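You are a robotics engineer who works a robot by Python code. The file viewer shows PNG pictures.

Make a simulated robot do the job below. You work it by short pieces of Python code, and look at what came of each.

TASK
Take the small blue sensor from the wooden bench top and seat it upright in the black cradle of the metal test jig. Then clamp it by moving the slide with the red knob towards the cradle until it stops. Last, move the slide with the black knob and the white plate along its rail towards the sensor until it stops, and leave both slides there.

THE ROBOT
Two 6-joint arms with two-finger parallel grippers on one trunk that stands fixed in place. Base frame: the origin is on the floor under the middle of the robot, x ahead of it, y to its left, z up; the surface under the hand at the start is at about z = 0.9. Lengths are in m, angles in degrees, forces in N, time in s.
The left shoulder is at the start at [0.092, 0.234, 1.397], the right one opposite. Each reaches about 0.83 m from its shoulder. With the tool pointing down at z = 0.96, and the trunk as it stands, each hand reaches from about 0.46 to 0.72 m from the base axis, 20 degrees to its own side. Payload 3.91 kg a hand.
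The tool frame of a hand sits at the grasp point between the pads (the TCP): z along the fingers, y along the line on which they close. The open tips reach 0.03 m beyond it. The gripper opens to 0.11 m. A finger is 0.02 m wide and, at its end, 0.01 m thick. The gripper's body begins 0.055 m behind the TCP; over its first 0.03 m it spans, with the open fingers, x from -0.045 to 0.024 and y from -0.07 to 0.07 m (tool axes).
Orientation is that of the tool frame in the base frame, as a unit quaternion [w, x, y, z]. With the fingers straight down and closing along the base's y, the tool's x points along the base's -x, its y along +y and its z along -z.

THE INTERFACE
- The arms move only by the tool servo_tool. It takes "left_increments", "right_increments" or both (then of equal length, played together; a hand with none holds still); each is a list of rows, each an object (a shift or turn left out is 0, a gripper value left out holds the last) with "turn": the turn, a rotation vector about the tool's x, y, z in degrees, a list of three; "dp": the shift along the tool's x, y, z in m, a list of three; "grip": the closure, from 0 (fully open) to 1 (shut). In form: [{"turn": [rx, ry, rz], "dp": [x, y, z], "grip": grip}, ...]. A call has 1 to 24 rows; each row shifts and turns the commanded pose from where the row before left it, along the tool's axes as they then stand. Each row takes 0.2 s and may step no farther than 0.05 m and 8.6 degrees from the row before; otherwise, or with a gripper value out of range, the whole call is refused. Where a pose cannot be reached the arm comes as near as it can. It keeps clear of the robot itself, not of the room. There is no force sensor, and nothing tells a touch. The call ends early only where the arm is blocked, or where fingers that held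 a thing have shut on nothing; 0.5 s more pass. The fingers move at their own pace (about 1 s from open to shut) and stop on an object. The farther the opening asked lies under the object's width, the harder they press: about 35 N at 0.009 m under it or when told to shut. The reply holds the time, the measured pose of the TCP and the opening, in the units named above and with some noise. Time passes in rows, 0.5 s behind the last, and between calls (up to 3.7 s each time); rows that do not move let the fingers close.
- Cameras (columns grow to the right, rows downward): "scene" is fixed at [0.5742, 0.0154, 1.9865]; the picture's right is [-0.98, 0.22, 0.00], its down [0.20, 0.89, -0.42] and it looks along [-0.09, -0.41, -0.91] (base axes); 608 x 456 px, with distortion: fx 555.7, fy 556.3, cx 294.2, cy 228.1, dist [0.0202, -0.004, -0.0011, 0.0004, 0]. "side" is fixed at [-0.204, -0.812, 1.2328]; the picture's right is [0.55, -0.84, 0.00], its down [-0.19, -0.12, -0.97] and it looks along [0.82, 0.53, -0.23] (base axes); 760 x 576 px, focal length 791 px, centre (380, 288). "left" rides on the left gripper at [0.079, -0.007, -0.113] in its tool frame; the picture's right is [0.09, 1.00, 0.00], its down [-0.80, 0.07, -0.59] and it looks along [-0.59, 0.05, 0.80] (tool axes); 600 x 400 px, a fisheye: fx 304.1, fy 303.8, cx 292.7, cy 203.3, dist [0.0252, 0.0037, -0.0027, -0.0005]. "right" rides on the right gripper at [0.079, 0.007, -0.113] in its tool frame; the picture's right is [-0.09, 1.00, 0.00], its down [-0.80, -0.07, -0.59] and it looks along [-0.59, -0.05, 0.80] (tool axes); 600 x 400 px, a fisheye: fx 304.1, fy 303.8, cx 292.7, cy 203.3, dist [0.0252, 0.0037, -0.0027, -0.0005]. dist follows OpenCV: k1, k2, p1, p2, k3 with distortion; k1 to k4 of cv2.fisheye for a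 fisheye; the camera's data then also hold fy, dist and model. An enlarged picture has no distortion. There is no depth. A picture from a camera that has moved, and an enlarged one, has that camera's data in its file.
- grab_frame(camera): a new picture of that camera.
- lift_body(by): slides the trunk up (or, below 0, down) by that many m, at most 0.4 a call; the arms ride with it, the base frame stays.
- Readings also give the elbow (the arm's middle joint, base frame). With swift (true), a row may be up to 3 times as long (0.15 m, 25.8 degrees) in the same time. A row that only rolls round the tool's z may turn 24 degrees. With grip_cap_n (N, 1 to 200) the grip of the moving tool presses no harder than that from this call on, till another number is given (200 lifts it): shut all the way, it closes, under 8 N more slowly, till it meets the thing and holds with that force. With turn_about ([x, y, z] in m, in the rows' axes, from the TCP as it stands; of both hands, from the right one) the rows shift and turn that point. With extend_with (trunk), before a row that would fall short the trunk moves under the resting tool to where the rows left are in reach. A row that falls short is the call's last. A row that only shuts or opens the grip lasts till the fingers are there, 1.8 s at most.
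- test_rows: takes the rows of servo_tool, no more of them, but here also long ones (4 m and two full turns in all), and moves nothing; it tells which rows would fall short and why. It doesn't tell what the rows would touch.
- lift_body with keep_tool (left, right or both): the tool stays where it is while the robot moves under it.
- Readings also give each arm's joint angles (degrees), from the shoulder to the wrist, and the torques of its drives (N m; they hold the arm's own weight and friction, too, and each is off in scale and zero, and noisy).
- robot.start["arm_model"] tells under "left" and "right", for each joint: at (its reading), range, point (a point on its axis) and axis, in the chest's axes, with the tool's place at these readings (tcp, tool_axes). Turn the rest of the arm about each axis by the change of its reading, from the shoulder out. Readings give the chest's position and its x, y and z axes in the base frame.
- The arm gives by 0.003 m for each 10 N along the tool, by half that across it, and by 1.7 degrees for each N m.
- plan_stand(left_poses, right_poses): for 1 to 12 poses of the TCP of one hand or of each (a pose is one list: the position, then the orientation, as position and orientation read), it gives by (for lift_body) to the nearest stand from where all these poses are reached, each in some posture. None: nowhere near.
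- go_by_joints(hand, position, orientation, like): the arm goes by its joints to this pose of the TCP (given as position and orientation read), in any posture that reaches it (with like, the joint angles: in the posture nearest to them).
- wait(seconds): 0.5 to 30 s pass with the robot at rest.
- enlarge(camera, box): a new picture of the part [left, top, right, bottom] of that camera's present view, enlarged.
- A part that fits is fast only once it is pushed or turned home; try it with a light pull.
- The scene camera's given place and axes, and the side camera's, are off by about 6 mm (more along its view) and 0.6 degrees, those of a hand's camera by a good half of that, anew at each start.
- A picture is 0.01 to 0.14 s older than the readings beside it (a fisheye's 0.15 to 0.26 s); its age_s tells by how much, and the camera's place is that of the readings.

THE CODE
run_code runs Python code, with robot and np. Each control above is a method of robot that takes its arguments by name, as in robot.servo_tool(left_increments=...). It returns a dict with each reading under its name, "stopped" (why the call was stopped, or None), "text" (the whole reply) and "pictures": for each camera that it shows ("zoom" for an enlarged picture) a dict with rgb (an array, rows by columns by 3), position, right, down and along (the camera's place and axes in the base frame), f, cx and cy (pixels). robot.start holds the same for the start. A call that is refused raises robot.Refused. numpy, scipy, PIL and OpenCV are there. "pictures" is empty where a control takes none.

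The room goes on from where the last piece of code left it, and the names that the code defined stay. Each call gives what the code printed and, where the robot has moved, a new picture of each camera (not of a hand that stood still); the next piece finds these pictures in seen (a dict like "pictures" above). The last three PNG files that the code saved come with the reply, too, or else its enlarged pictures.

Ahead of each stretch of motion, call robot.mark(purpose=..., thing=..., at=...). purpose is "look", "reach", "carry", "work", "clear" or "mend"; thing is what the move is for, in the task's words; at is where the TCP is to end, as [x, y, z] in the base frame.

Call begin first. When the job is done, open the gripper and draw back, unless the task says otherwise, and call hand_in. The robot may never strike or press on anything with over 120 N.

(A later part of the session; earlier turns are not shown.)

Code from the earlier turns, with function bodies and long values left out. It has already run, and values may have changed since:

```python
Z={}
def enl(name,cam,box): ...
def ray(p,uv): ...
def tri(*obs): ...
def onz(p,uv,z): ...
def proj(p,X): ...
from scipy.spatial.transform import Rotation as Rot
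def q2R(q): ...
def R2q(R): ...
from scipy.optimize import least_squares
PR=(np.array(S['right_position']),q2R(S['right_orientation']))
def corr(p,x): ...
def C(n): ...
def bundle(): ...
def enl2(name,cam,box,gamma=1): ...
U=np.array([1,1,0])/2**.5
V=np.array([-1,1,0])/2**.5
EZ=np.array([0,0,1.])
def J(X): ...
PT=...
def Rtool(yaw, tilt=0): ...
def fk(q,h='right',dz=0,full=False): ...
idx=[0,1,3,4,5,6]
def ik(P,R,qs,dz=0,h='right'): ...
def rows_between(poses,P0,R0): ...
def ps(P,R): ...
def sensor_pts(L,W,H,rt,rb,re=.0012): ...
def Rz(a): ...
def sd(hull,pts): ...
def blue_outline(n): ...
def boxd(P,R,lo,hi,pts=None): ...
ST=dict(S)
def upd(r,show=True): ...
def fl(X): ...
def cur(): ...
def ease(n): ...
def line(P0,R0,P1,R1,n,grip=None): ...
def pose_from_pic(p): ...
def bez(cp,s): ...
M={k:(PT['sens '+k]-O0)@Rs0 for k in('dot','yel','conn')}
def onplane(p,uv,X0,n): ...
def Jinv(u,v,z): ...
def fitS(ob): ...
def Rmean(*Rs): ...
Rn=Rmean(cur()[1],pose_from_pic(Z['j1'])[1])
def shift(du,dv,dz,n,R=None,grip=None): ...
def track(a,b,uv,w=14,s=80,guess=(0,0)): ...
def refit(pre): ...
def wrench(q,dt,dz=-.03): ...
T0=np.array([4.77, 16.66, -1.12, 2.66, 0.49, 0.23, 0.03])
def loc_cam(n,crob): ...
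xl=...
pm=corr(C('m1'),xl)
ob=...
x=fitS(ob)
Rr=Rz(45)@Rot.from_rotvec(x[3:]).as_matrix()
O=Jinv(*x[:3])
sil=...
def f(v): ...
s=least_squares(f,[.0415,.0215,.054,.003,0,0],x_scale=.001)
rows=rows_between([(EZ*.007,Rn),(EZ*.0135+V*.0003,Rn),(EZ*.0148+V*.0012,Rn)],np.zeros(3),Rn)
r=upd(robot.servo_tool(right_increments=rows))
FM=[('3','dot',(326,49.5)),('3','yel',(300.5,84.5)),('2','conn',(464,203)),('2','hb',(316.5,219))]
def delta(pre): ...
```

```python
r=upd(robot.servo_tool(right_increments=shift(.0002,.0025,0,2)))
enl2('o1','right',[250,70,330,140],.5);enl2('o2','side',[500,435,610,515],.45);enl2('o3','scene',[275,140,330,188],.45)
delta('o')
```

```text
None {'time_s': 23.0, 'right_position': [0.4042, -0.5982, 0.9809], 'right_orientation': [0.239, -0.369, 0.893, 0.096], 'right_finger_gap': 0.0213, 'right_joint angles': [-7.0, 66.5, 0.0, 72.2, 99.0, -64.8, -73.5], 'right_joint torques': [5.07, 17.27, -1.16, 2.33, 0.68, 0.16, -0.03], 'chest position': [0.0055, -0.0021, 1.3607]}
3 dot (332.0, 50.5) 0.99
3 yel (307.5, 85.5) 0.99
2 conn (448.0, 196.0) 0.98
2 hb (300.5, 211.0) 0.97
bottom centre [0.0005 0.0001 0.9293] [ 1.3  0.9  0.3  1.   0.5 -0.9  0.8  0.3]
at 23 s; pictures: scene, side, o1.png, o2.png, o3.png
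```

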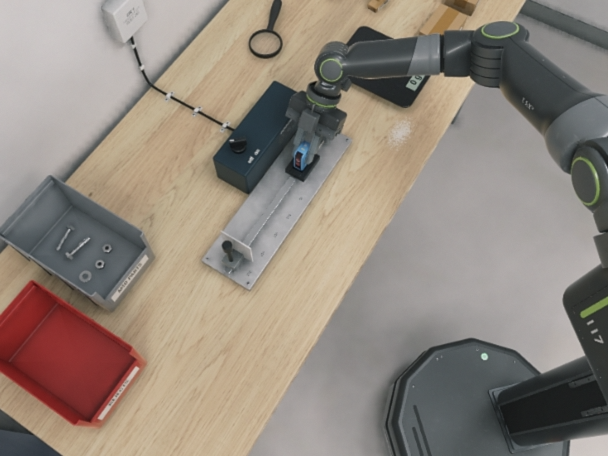

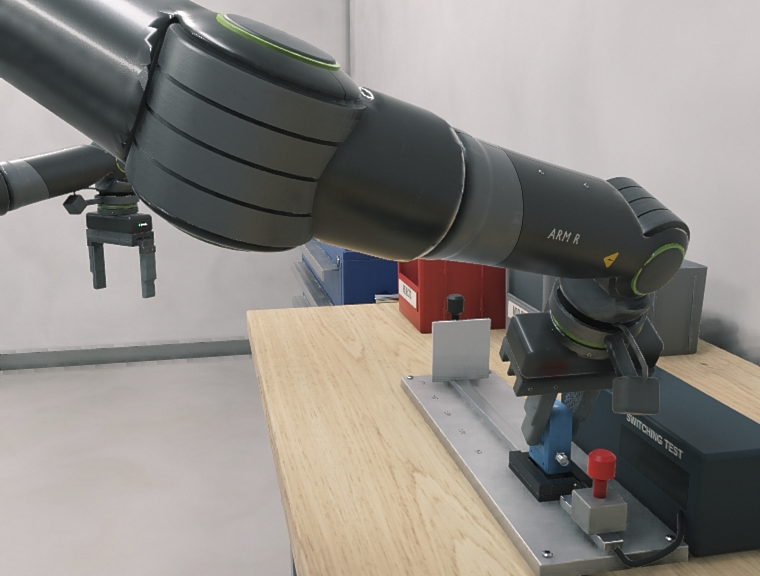

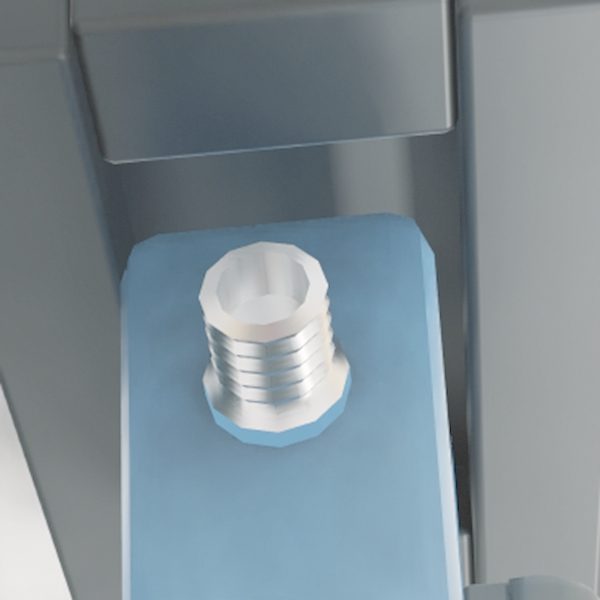

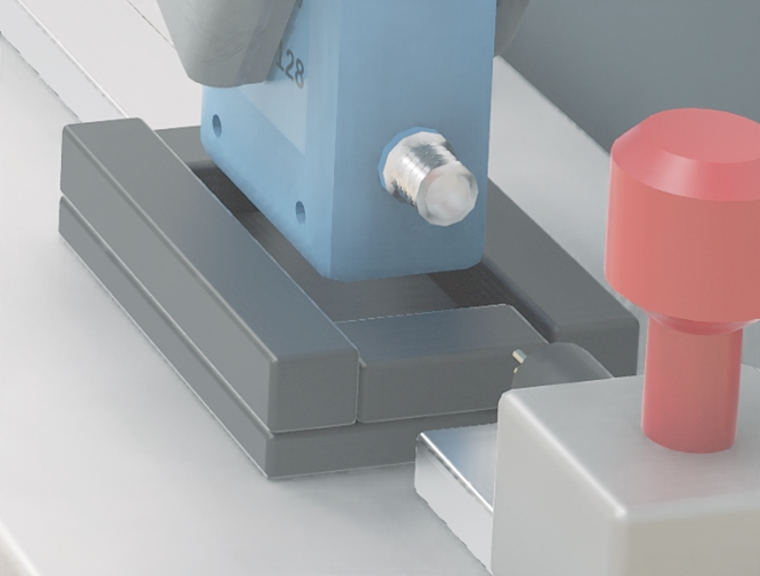

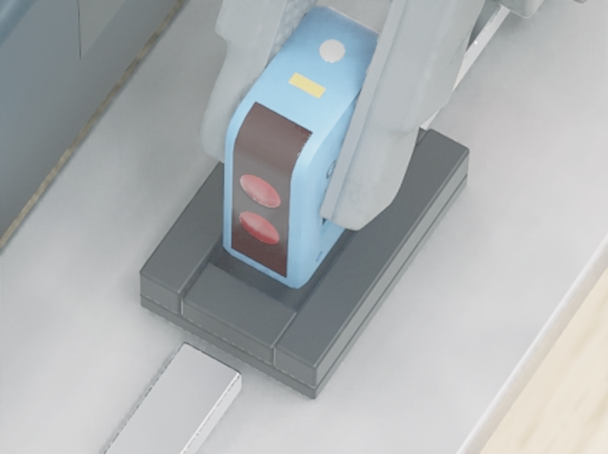

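```python
robot.mark(purpose='carry',thing='small blue sensor',at=fl(Jinv(-.008,0,.969)))
r=upd(robot.servo_tool(right_increments=shift(-.0003,0,-.013,5)))
print(wrench(ST['right_joint angles'],np.array(ST['right_joint torques'])-T0))
enl2('p1','right',[250,70,330,140],.5);enl2('p2','side',[500,435,610,515],.45);enl2('p3','scene',[275,140,330,188],.45)
delta('p')
```

```text
None {'time_s': 24.2, 'right_position': [0.4026, -0.5986, 0.9705], 'right_orientation': [0.239, -0.369, 0.893, 0.097], 'right_finger_gap': 0.0213, 'right_joint angles': [-5.8, 64.7, 0.0, 70.1, 97.6, -65.4, -74.8], 'right_joint torques': [4.32, 14.13, -1.19, 2.34, 0.18, 0.23, 0.05], 'chest position': [0.0048, -0.0017, 1.3631]}
(array([-3.0211,  3.1556,  7.1093]), array([-0.4415, -0.1588, -0.2309]))
3 dot (332.0, 76.5) 0.99
3 yel (306.5, 111.5) 1.0
2 conn (442.0, 278.0) 0.86
2 hb (306.5, 257.0) 0.6
bottom centre [0.0005 0.0002 0.9186] [ 0.7  1.1  0.9  0.9  1.3 -0.5]
at 24 s; pictures: scene, right, side, p1.png, p2.png, p3.png
```

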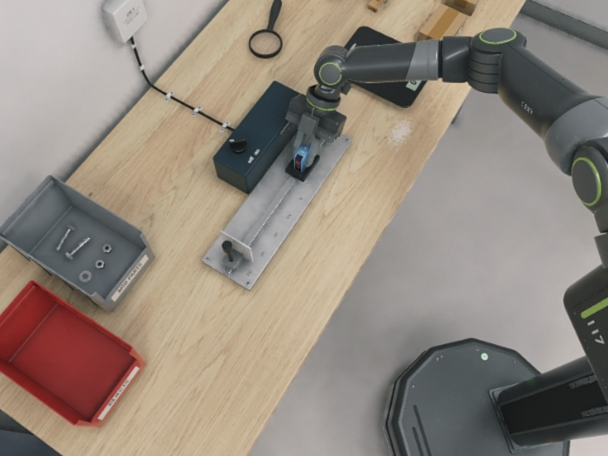

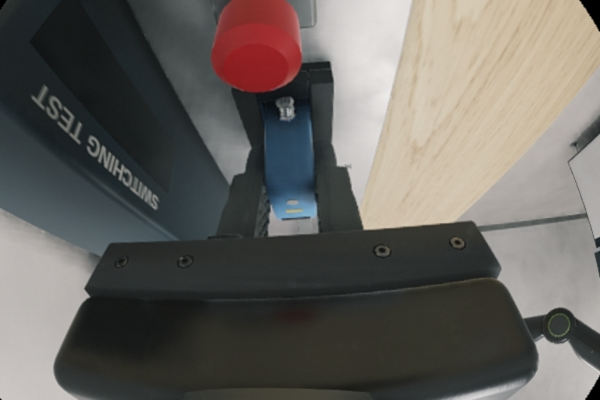

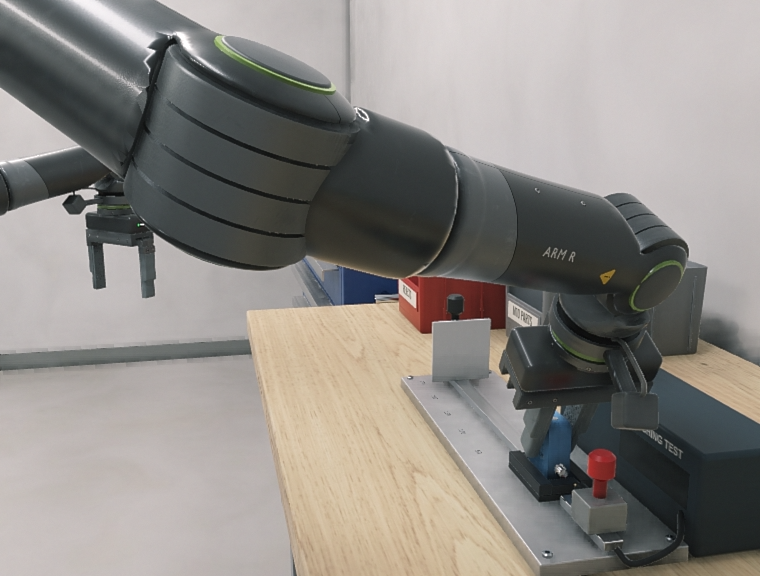

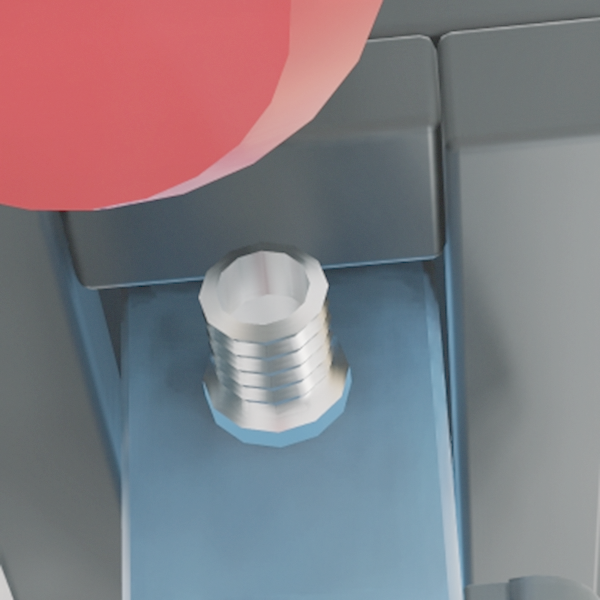

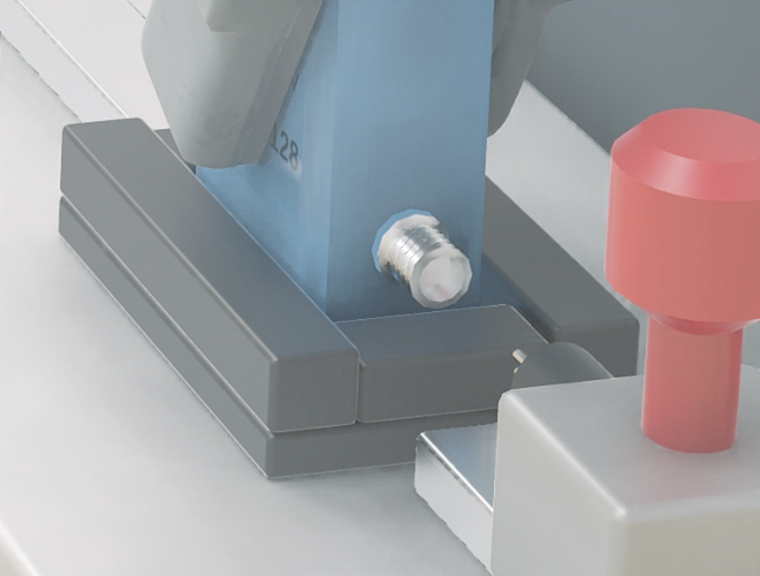

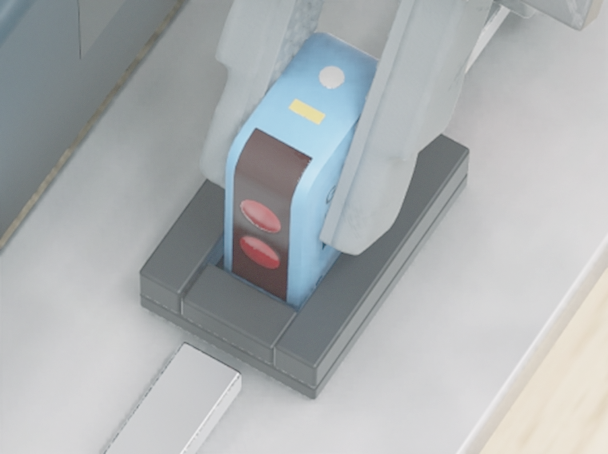

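```python
Rn=Rmean(cur()[1],pose_from_pic(Z['p1'])[1]);Rv=Rtool(225,0)
GO=1-.046/.11
robot.mark(purpose='clear',thing='small blue sensor',at=fl(cur()[0]))
r=upd(robot.servo_tool(right_increments=[{'grip':GO}]))
P=Jinv(-.0082,.0002,.9685);Pr=Jinv(-.0895,.0002,.983)
robot.mark(purpose='reach',thing='red knob of the clamp slide',at=fl(Pr))
rv=Rot.from_matrix(Rn.T@Rv).as_rotvec()
path=[(bez([P,P-U*.025+EZ*.017,Pr],s),Rn@Rot.from_rotvec(rv*s).as_matrix()) for s in ease(9)]
rows=rows_between(path,P,Rn)
t=robot.test_rows(right_increments=rows)['text'];print(t)
if t.startswith('every') and ST['right_finger_gap']>.04:r=upd(robot.servo_tool(right_increments=rows))
print(J(cur()[0]))
enl2('q1','right',[200,70,380,250],.7);enl2('q2','side',[490,390,680,550],.7);enl2('q3','scene',[265,105,365,195],.6);print(J(pose_from_pic(Z['q1'])[0]))
```

```text
None {'time_s': 25.3, 'right_position': [0.4039, -0.5987, 0.9673], 'right_orientation': [0.239, -0.369, 0.893, 0.099], 'right_finger_gap': 0.0465, 'right_joint angles': [-5.8, 64.5, 0.0, 70.2, 97.3, -65.4, -74.8], 'right_joint torques': [5.02, 16.96, -1.33, 2.6, 0.55, 0.12, 0.01], 'chest position': [0.0047, -0.0012, 1.3616]}
every row is in reach
None {'time_s': 27.5, 'right_position': [0.3452, -0.6567, 0.9809], 'right_orientation': [0.001, -0.379, 0.925, -0.001], 'right_finger_gap': 0.0465, 'right_joint angles': [-7.5, 69.4, 0.0, 76.5, 71.6, -77.8, -59.4], 'right_joint torques': [5.0, 16.87, -1.21, 1.74, 0.08, -0.03, -0.01], 'chest position': [0.0047, -0.0015, 1.3617]}
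[-0.0925  0.0007  0.9809]
[-0.0917  0.0029  0.9805]
at 28 s; pictures: scene, right, side, q1.png, q2.png, q3.png
```

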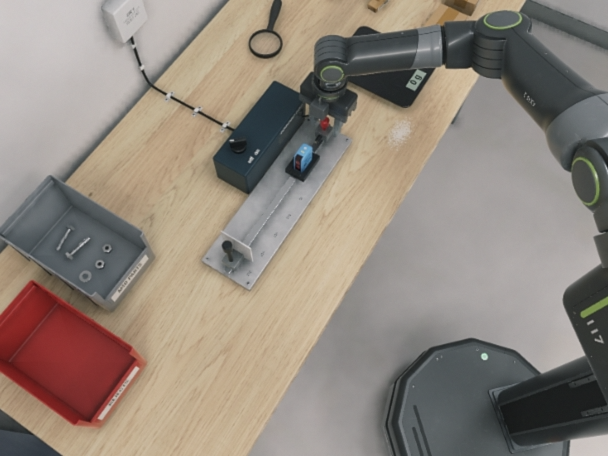

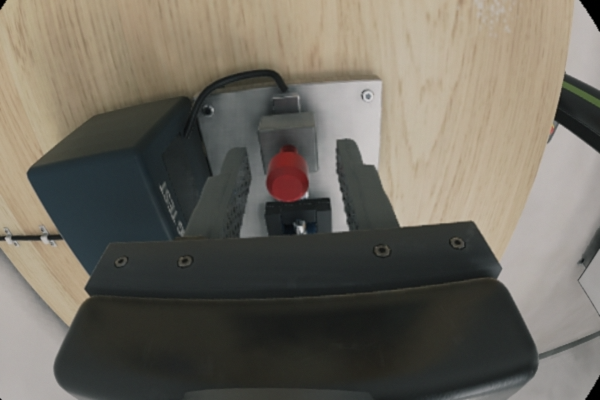

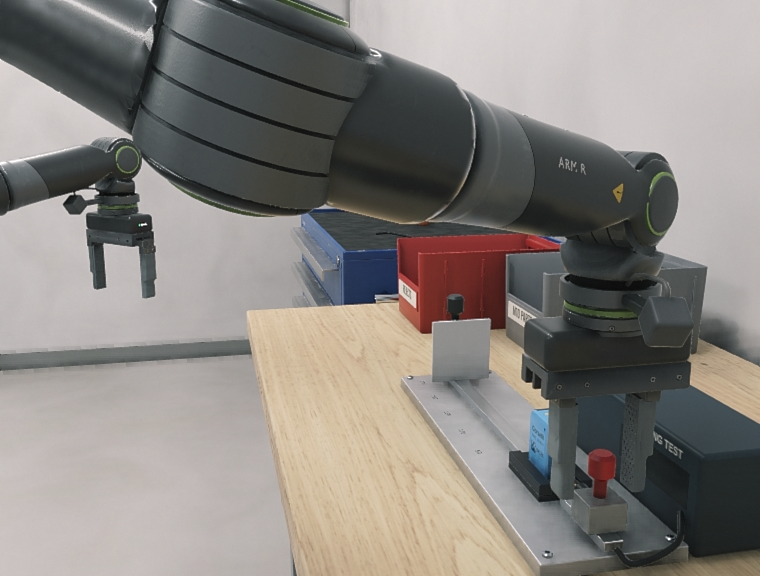

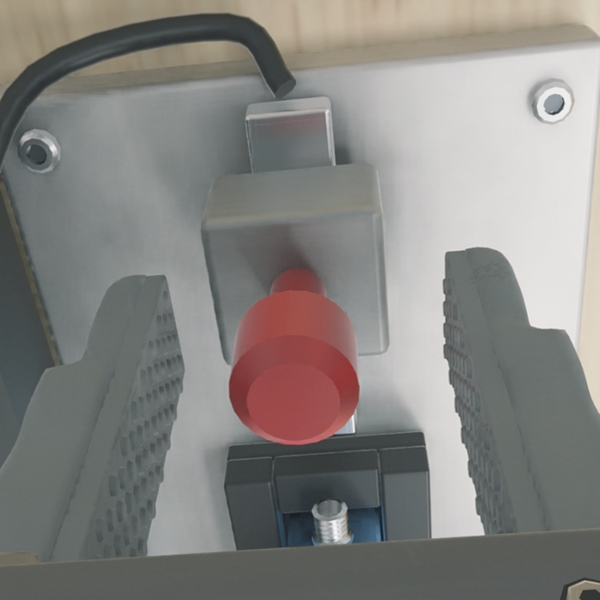

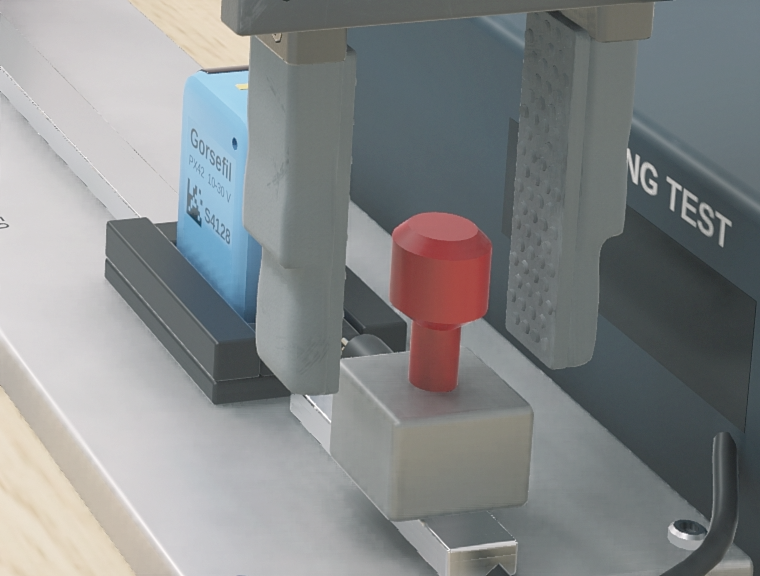

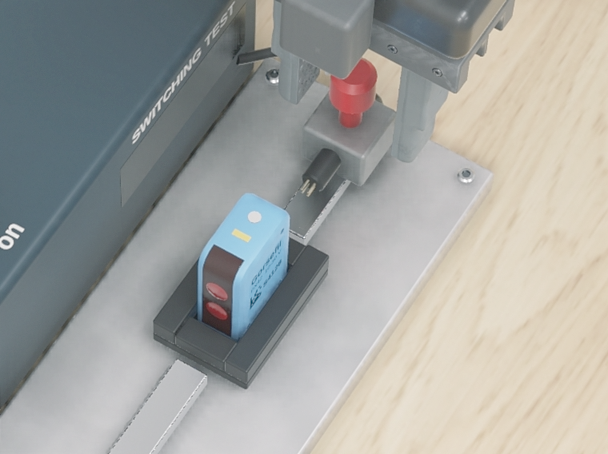

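```python
TMc=PR[1].T@(C('e1')['position']-PR[0]);RMc=PR[1].T@np.stack([C('e1')[k] for k in('right','down','along')],1)
def toolcam(n):
    p=dict(Z[n]);p['position']=TMc+np.array([0,.0003,0]);p['right'],p['down'],p['along']=RMc.T;return p
p=toolcam('q1')
print(proj(p,np.array([[.0097,-.0237,.03],[.0097,.0237,.03]])),'seen (165,275) (445,252)')
for z in(.001,.002,.003):print(onz(p,(294,401),z))
for z in(.065,.066):
    a,b=onz(p,(553,103),z),onz(p,(36,152),z);print(a,b,np.linalg.norm(a-b),(a+b)/2)
print('sensor',J(onz(C('q3'),(254.5,216.5),.9745)),J(onz(C('q3'),(241.5,236),.9745)))
```

```text
[[165.2749 274.5206]
 [443.0278 252.558 ]] seen (165,275) (445,252)
[ 0.0011 -0.0018  0.001 ]
[ 0.0005 -0.0019  0.002 ]
[-0.0002 -0.002   0.003 ]
[0.022  0.0483 0.065 ] [ 0.0213 -0.0519  0.065 ] 0.10017614721469556 [ 0.0217 -0.0018  0.065 ]
[0.0217 0.0485 0.066 ] [ 0.021  -0.0522  0.066 ] 0.1007331668675511 [ 0.0214 -0.0018  0.066 ]
sensor [-0.0089 -0.      0.9745] [0.0021 0.0004 0.9745]
at 28 s; pictures: none, as the robot has not moved
```

```python
Rn=Rmean(cur()[1],pose_from_pic(Z['q1'])[1]);T1=np.array(ST['right_joint torques'])
r=upd(robot.servo_tool(right_increments=[{'dp':[.0003,-.0018,0],'grip':1-.034/.11},{'grip':1.0}]))
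print(J(cur()[0]),wrench(ST['right_joint angles'],np.array(ST['right_joint torques'])-T1))
robot.mark(purpose='work',thing='slide with the red knob',at=fl(Jinv(-.061,0,.981)))
r=upd(robot.servo_tool(right_increments=shift(.031,0,0,8)))
print(J(cur()[0]),wrench(ST['right_joint angles'],np.array(ST['right_joint torques'])-T1))
enl2('r1','right',[200,70,380,250],.7);enl2('r2','side',[490,390,680,550],.7);enl2('r3','scene',[265,105,365,195],.6);print(J(pose_from_pic(Z['r1'])[0]))
```

```text
None {'time_s': 29.2, 'right_position': [0.3474, -0.6563, 0.982], 'right_orientation': [0.0, -0.379, 0.925, 0.001], 'right_finger_gap': 0.0197, 'right_joint angles': [-6.7, 69.2, 0.0, 75.6, 71.6, -78.4, -60.0], 'right_joint torques': [4.95, 16.9, -1.1, 2.32, 0.3, 0.49, 0.08], 'chest position': [0.0047, -0.0014, 1.3617]}
[-0.0907 -0.0006  0.982 ] (array([ 0.7723, -4.8767, -1.8075]), array([1.2757, 0.5813, 0.0944]))
None {'time_s': 31.1, 'right_position': [0.3659, -0.6396, 0.9814], 'right_orientation': [0.001, -0.38, 0.925, -0.001], 'right_finger_gap': 0.0195, 'right_joint angles': [-3.5, 66.7, 0.0, 77.9, 67.7, -81.7, -56.7], 'right_joint torques': [8.65, 14.48, -1.03, 4.66, 1.69, 0.55, -0.01], 'chest position': [0.0032, -0.0052, 1.3623]}
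[-0.0658 -0.0019  0.9814] (array([-10.1485,   0.2844,  -0.3171]), array([-0.4524, -0.2472,  0.0019]))
[-0.0651  0.0001  0.9817]
at 31 s; pictures: scene, right, side, r1.png, r2.png, r3.png
```

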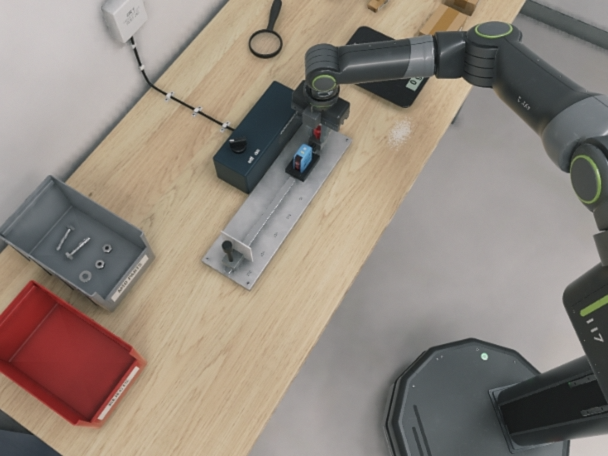

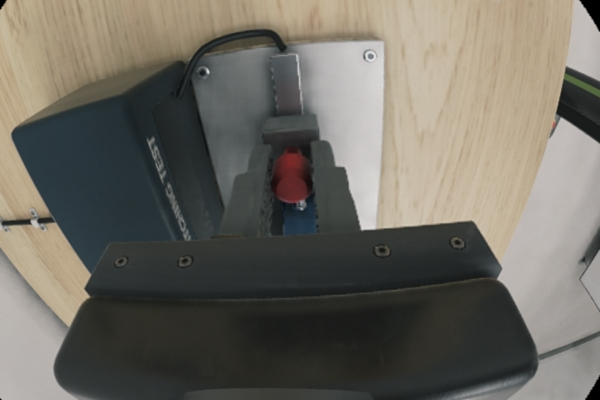

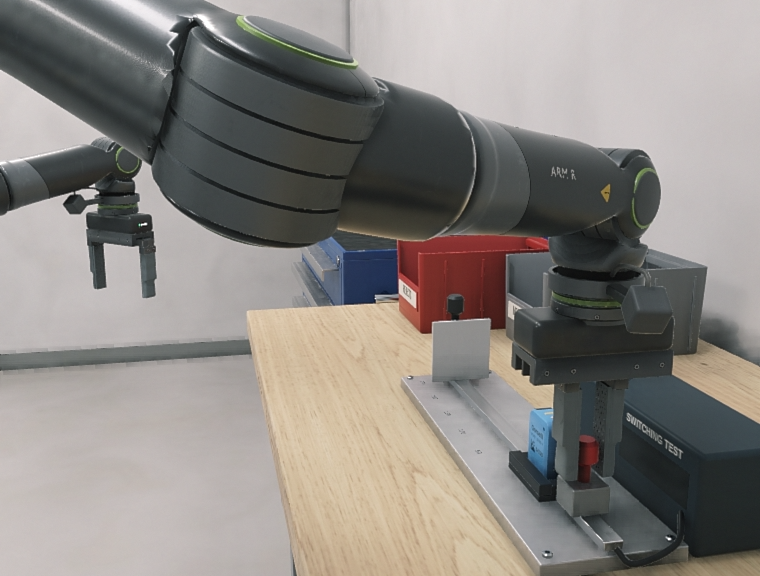

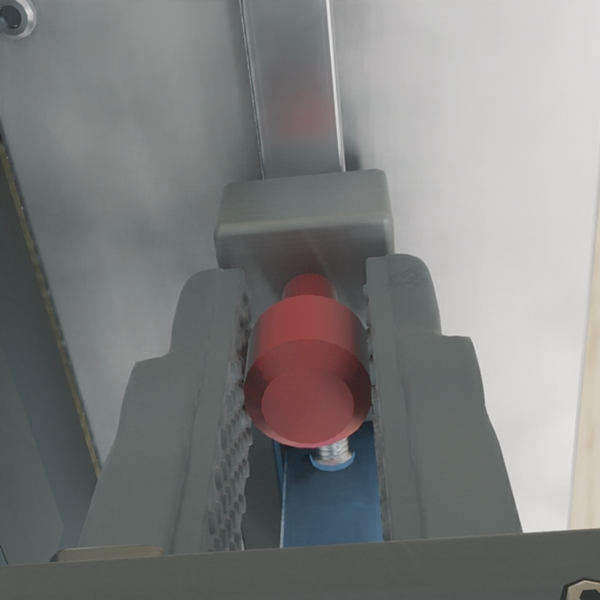

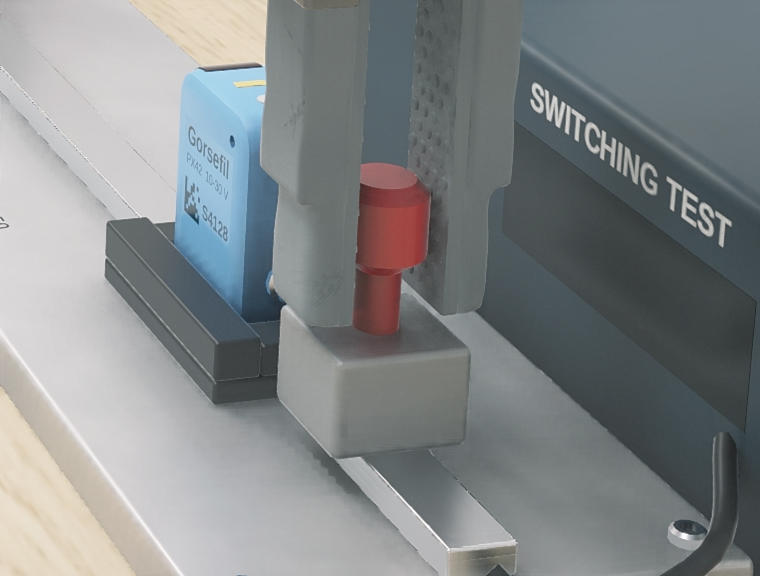

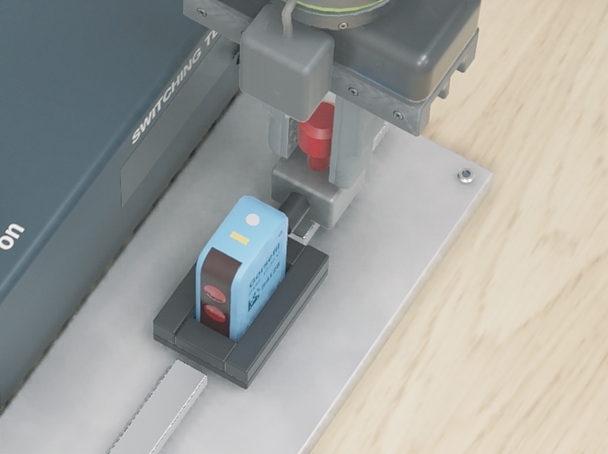

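```python
def red_u(n):
    uv,sc=track('r2',n,(338,362),w=30,s=40);return J(onz(C(n),uv,.9437)),round(sc,2)
def sens_u(n):
    return [J(onz(C(n),track('q3',n,uv,w=10,s=20)[0],.9745)) for uv in((254.5,216.5),(241.5,236))]
print(J(onz(C('q2'),(397,421),.9437)),red_u('r2'),sens_u('r3'))
r=upd(robot.servo_tool(right_increments=shift(.005,0,0,3)))
print(J(cur()[0]),wrench(ST['right_joint angles'],np.array(ST['right_joint torques'])-T1))
enl2('s1','right',[200,70,380,250],.7);enl2('s2','side',[490,390,680,550],.7);enl2('s3','scene',[265,105,365,195],.6)
print(red_u('s2'),sens_u('s3'))
```

```text
[-0.103   0.0146  0.9437] (array([-0.0765,  0.0149,  0.9437]), 1.0) [array([-0.0072,  0.    ,  0.9745]), array([0.0038, 0.0004, 0.9745])]
None {'time_s': 32.0, 'right_position': [0.366, -0.6395, 0.9814], 'right_orientation': [-0.003, -0.378, 0.926, -0.002], 'right_finger_gap': 0.0195, 'right_joint angles': [-2.8, 66.2, 0.0, 77.9, 66.6, -82.6, -56.2], 'right_joint torques': [14.57, 10.53, -1.2, 8.18, 3.46, 2.15, 0.07], 'chest position': [0.0022, -0.0066, 1.3619]}
[-0.0656 -0.0019  0.9814] (array([-26.1528,   6.2072,   3.4389]), array([-1.2144, -0.9375,  0.098 ]))
(array([-0.0765,  0.0149,  0.9437]), 1.0) [array([-0.0072,  0.    ,  0.9745]), array([0.0038, 0.0004, 0.9745])]
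at 32 s; pictures: scene, side, s1.png, s2.png, s3.png
```

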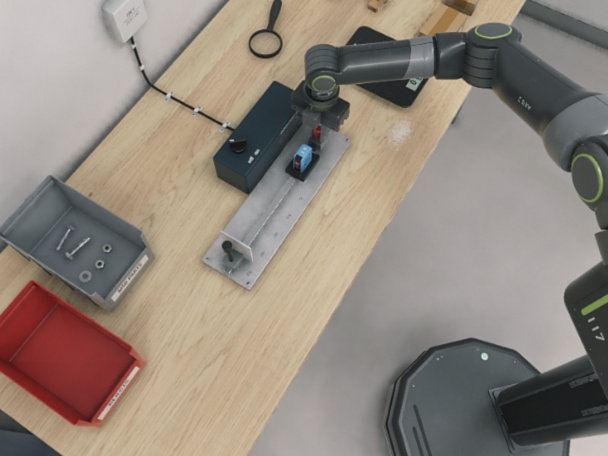

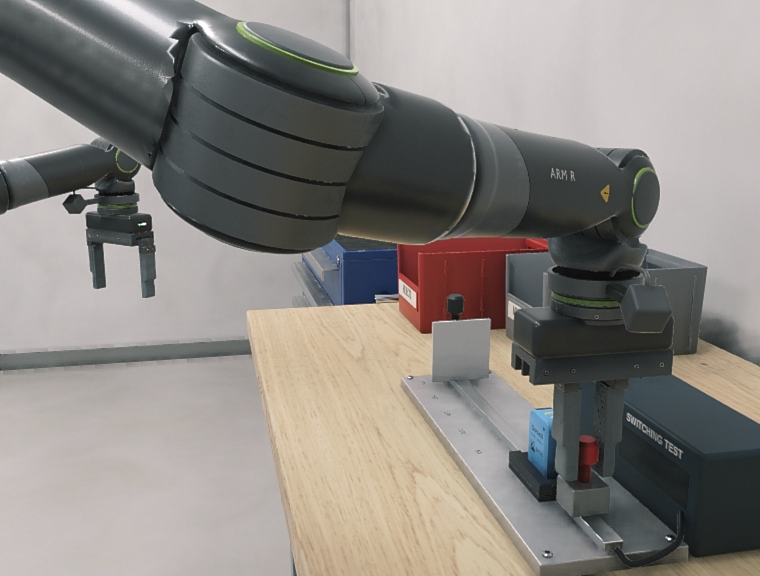

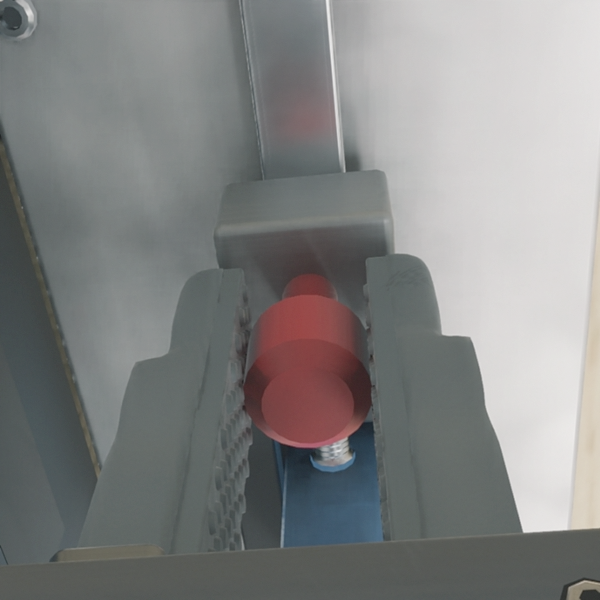

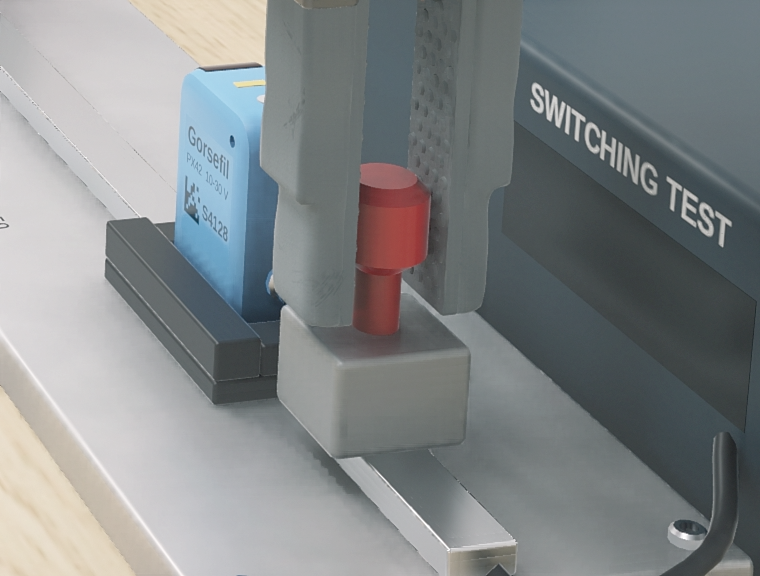

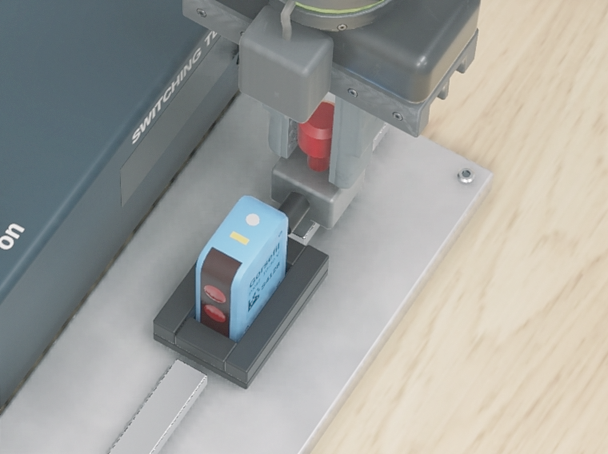

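```python
robot.mark(purpose='clear',thing='slide with the red knob',at=fl(Jinv(-.063,0,.981)))
r=upd(robot.servo_tool(right_increments=shift(-.007,0,0,2)+[{'grip':GO}]))
print(J(cur()[0]))
Rn=Rmean(Rn,Rn,cur()[1])
P=Jinv(-.0605,0,.981);Pb=Jinv(.272,0,1.043)
robot.mark(purpose='reach',thing='black knob of the slide with the white plate',at=fl(Jinv(.273,0,1.02)))
path=[(bez([P,P+EZ*.07+U*.015,Pb-U*.15+EZ*.005,Pb],s),Rn) for s in ease(15)]
rows=rows_between(path,P,Rn)
t=robot.test_rows(right_increments=rows)['text'];print(t)
if t.startswith('every') and ST['right_finger_gap']>.04:r=upd(robot.servo_tool(right_increments=rows))
print(J(cur()[0]))
enl2('t1','right',[200,50,380,230],.6);enl2('t2','side',[490,390,680,550],.7);enl2('t3','scene',[265,105,365,195],.6);print(J(pose_from_pic(Z['t1'])[0]))
print(red_u('t2'),sens_u('t3'))
```

```text
None {'time_s': 33.6, 'right_position': [0.3665, -0.6376, 0.981], 'right_orientation': [0.002, -0.379, 0.925, 0.0], 'right_finger_gap': 0.0455, 'right_joint angles': [-3.4, 66.7, 0.0, 77.6, 68.0, -81.5, -56.9], 'right_joint torques': [6.04, 15.89, -1.22, 2.41, 0.04, -0.09, 0.0], 'chest position': [0.0049, -0.0021, 1.3619]}
[-0.0639 -0.0009  0.981 ]
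every row is in reach
None {'time_s': 37.0, 'right_position': [0.6004, -0.403, 1.0425], 'right_orientation': [0.001, -0.379, 0.925, 0.0], 'right_finger_gap': 0.0455, 'right_joint angles': [38.7, 30.6, 0.0, 71.0, 28.8, -110.6, -44.7], 'right_joint torques': [16.75, 8.55, -1.02, 5.4, 0.16, 0.08, 0.02], 'chest position': [0.0056, -0.0007, 1.3616]}
[ 0.2674 -0.0004  1.0425]
[0.2694 0.0016 1.0434]
(array([-0.0693,  0.0046,  0.9437]), 0.72) [array([-0.0072,  0.    ,  0.9745]), array([0.0034, 0.0002, 0.9745])]
at 37 s; pictures: scene, right, side, t1.png, t2.png, t3.png
```

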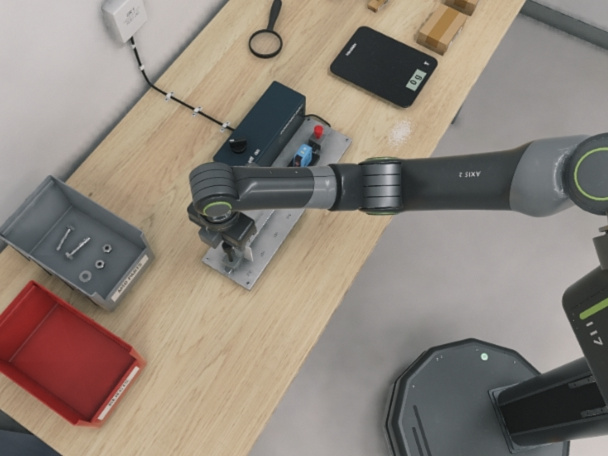

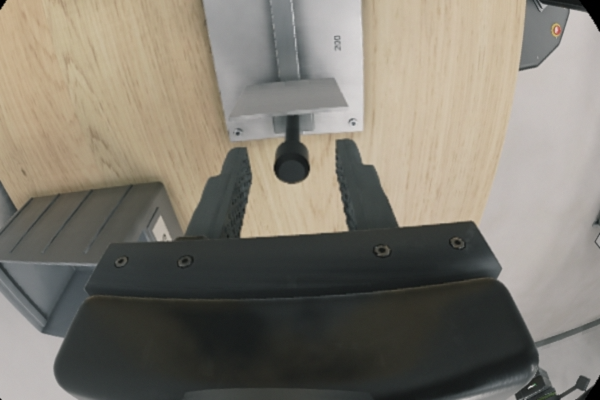

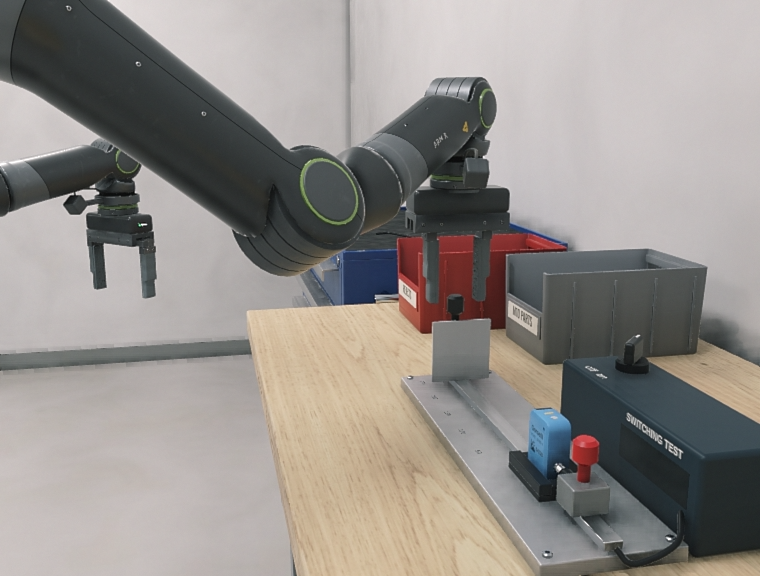

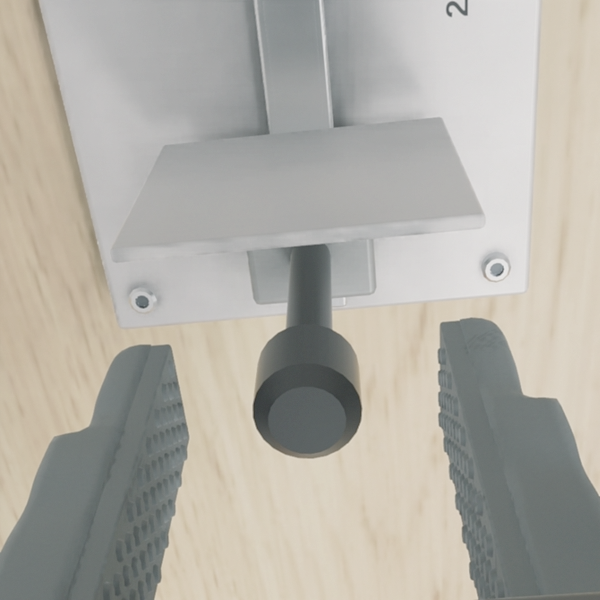

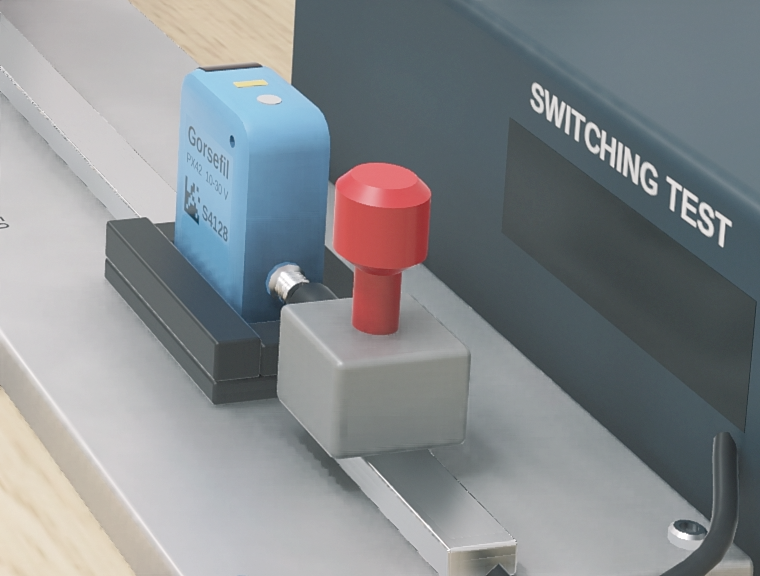

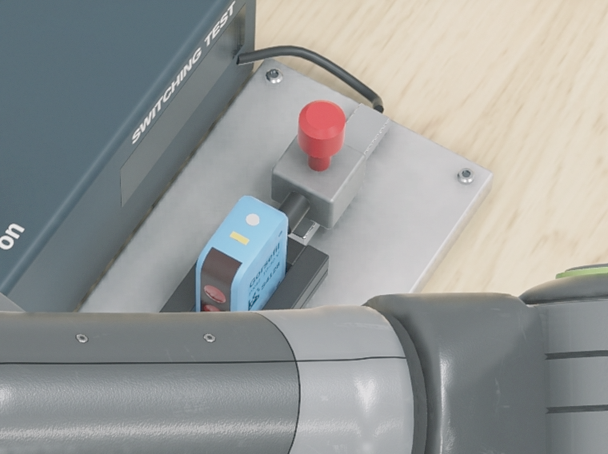

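```python
p=toolcam('t1')
for z in(.025,.026,.027):print(onz(p,(307,420),z))
for z in(.127,.128):
    a,b=onz(p,(496,269),z),onz(p,(142,302),z);print(a,b,np.linalg.norm(a-b),(a+b)/2,np.degrees(np.arctan2((a-b)[0],(a-b)[1])))
for e in(((255,0),(268,130)),((324,0),(333,125))):print([onz(p,uv,.1228) for uv in e])
print('rail dir by readings',Rn.T@(-U))
enl2('u1','right',[200,0,380,100],.8)
```

```text
[-0.0046 -0.0006  0.025 ]
[-0.0052 -0.0006  0.026 ]
[-0.0058 -0.0007  0.027 ]
[-0.0212  0.0497  0.127 ] [-0.0223 -0.0499  0.127 ] 0.09959552319295582 [-0.0218 -0.0001  0.127 ] 0.6662866539271246
[-0.0216  0.0499  0.128 ] [-0.0228 -0.0501  0.128 ] 0.10000734192458277 [-0.0222 -0.0001  0.128 ] 0.6662866539271308
[array([ 0.0499, -0.0084,  0.1228]), array([ 0.0215, -0.0087,  0.1228])]
[array([0.0485, 0.0074, 0.1228]), array([0.0212, 0.0075, 0.1228])]
rail dir by readings [ 1.     -0.0073 -0.0026]
at 37 s; pictures: u1.png
```

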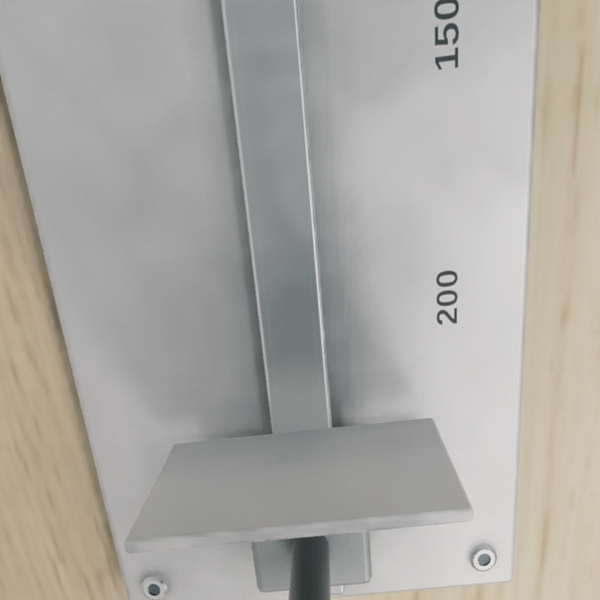

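```python
rows=[{'dp':[-.002,-.0002,.005]},{'dp':[-.002,-.0002,.009]},{'dp':[-.001,-.0001,.005],'grip':1-.034/.11},{'grip':1.0}]
r=upd(robot.servo_tool(right_increments=rows));J0=J(cur()[0]);print(J0)
if .015<ST['right_finger_gap']<.024:
    robot.mark(purpose='work',thing='slide with the black knob and the white plate',at=fl(Jinv(.066,0,1.024)))
    r=upd(robot.servo_tool(right_increments=shift(-.195,0,0,20)));print(J(cur()[0]),J(cur()[0])-J0)
enl2('v1','right',[200,20,380,200],.6);enl2('v2','side',[450,360,640,520],.7);enl2('v3','scene',[250,120,350,210],.6)
```

```text
None {'time_s': 38.9, 'right_position': [0.6055, -0.3997, 1.0251], 'right_orientation': [0.003, -0.379, 0.925, 0.0], 'right_finger_gap': 0.0194, 'right_joint angles': [38.5, 29.3, 0.0, 68.7, 27.4, -107.9, -45.5], 'right_joint torques': [16.63, 7.88, -1.35, 5.82, 0.48, -0.79, 0.04], 'chest position': [0.0068, -0.002, 1.3608]}
[ 0.2733 -0.0017  1.0251]
None {'time_s': 43.3, 'right_position': [0.4776, -0.5264, 1.0257], 'right_orientation': [0.014, -0.384, 0.923, 0.005], 'right_finger_gap': 0.0194, 'right_joint angles': [15.4, 53.9, 0.0, 84.6, 54.6, -100.0, -45.4], 'right_joint torques': [0.2, 24.58, -1.27, -1.18, -3.86, -4.29, -0.01], 'chest position': [0.0112, 0.0028, 1.3619]}
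[ 0.0933 -0.0008  1.0257] [-0.18    0.0008  0.0006]
at 43 s; pictures: scene, right, side, v1.png, v2.png, v3.png
```

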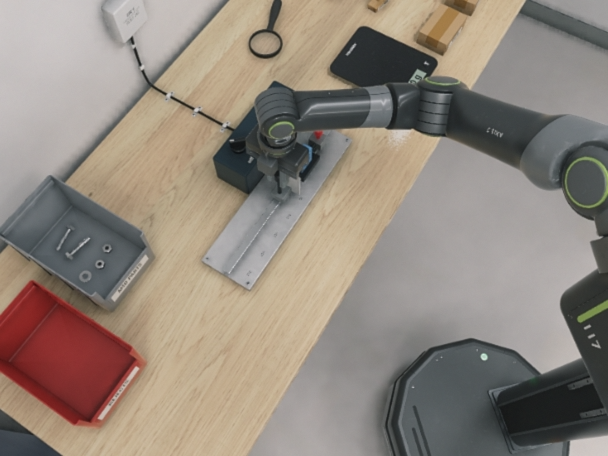

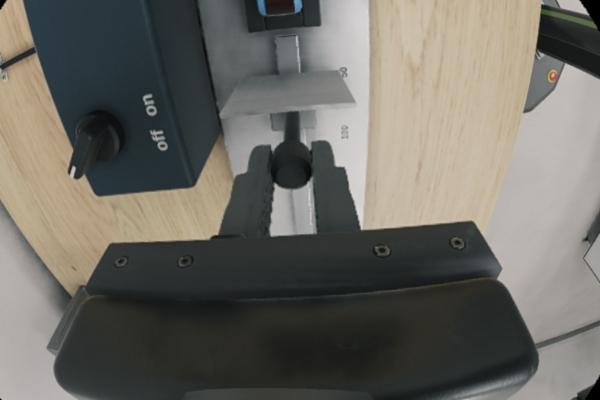

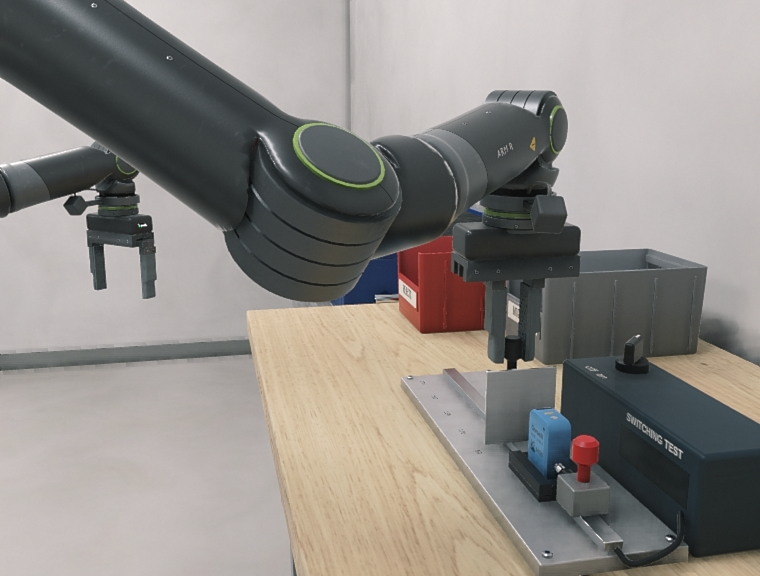

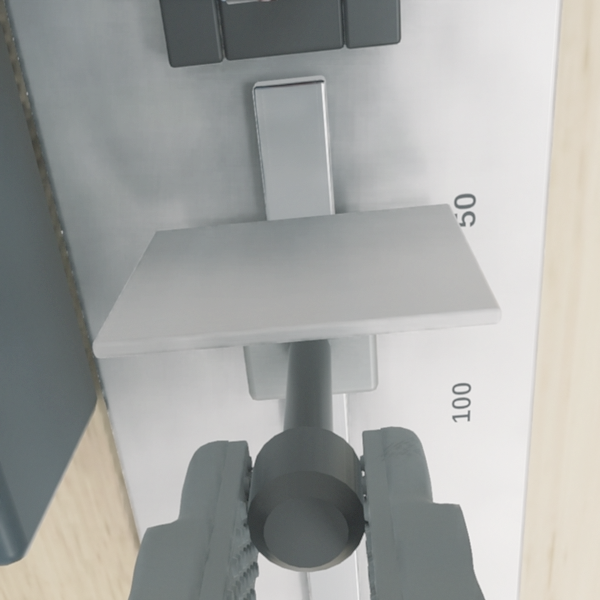

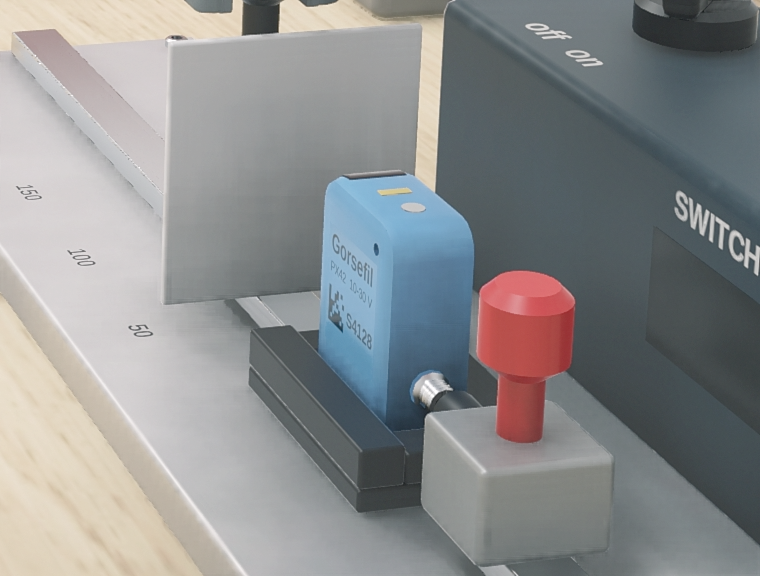

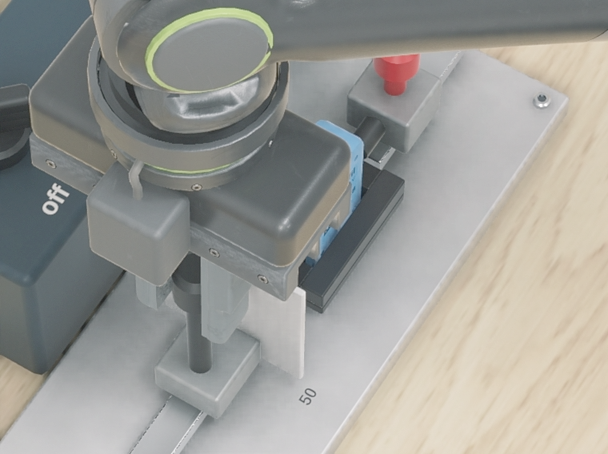

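```python
FREE=[([-3.0,75.6,0,136.3,-102.3,98.2,-135.7],[4.84,12.07,-1.28,1.71,.11,-.01,.01]),([61.0,.3,0,56.8,-22.3,-104.9,66.0],[21.83,3.12,-1.24,5.52,-.29,.16,.03]),([60.1,2.1,0,48.8,-20.6,-96.6,68.1],[21.19,3.17,-1.14,6.23,-.3,.12,-.01]),([-8.9,68.4,0,75.9,99.8,-63.2,-70.3],[5.47,16.16,-1.1,2.41,.47,.07,.02]),([-5.8,64.5,0,70.2,97.3,-65.4,-74.8],[5.02,16.96,-1.33,2.6,.55,.12,.01]),([-7.5,69.4,0,76.5,71.6,-77.8,-59.4],[5.0,16.87,-1.21,1.74,.08,-.03,-.01]),([38.7,30.6,0,71.0,28.8,-110.6,-44.7],[16.75,8.55,-1.02,5.4,.16,.08,.02])]
def gfeat(q):
    q=np.array(q,float)
    def h(q):
        P,R,pts=fk(q,full=True);return np.array([pts[3][2],pts[5][2],P[2]])
    F=np.zeros((7,3))
    for i in idx:
        q2=q.copy();q2[i]+=.01;F[i]=(h(q2)-h(q))/np.radians(.01)
    return np.c_[F,np.eye(7)]
gm=np.linalg.lstsq(np.vstack([gfeat(q) for q,t in FREE]),np.concatenate([t for q,t in FREE]),rcond=None);print(gm[0],gm[1])
def force():
    q=ST['right_joint angles'];return wrench(q,np.array(ST['right_joint torques'])-gfeat(q)@gm[0])
print(force())
def plate_u(n,uv=(165,303)):return J(onplane(C(n),uv,Jinv(0,.0346,0),V))
print('plate',plate_u('v2'),plate_u('b3',(256,452)),J(onz(C('v3'),(304,288),.9932)),J(onz(C('b2'),(370,168),.9932)))
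print('knob in tool',onz(toolcam('v1'),(306,529),.008))
print('jig screw',J(onz(C('v3'),(541,100),.9153)),J(PT['screwA']))
```

```text
[28.3881 13.5486  6.9186  0.2154 -0.3357 -1.1886  0.2265  0.1213 -0.064
  0.0101] [2.5294]
(array([30.5503, -5.5456, -3.9346]), array([ 0.8754, -0.1233,  0.0101]))
plate [0.0661 0.0346 0.9223] [0.2476 0.0346 0.9214] [0.0657 0.033  0.9932] [0.2466 0.0345 0.9932]
knob in tool [0.0034 0.     0.008 ]
jig screw [-0.1094  0.05    0.9153] [-0.1098  0.05    0.9154]
at 43 s; pictures: none, as the robot has not moved
```

```python
r=upd(robot.servo_tool(right_increments=shift(-.003,0,0,2)));print(J(cur()[0]),force())
enl2('w1','right',[200,20,380,200],.6);enl2('w2','side',[450,360,640,520],.7);enl2('w3','scene',[250,120,350,210],.6)
print(track('v2','w2',(165,303),w=20,s=25),track('v3','w3',(215,415),w=20,s=25),track('v3','w3',(302,376),w=14,s=25))
```

```text
None {'time_s': 44.3, 'right_position': [0.4753, -0.5283, 1.0252], 'right_orientation': [0.016, -0.384, 0.923, 0.005], 'right_finger_gap': 0.0195, 'right_joint angles': [15.1, 54.3, 0.0, 84.7, 55.1, -99.5, -45.6], 'right_joint torques': [-0.55, 23.36, -1.39, -1.9, -3.78, -5.02, 0.01], 'chest position': [0.011, 0.0026, 1.3619]}
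[ 0.0903 -0.0005  1.0252] (array([27.5885, -3.9044, -1.7745]), array([-0.0223, -1.1278,  0.0077]))
((165.0, 303.0), 0.9990038871765137) ((215.0, 415.0), 0.9980393052101135) ((302.0, 376.0), 0.9972220659255981)
at 44 s; pictures: scene, side, w1.png, w2.png, w3.png
```

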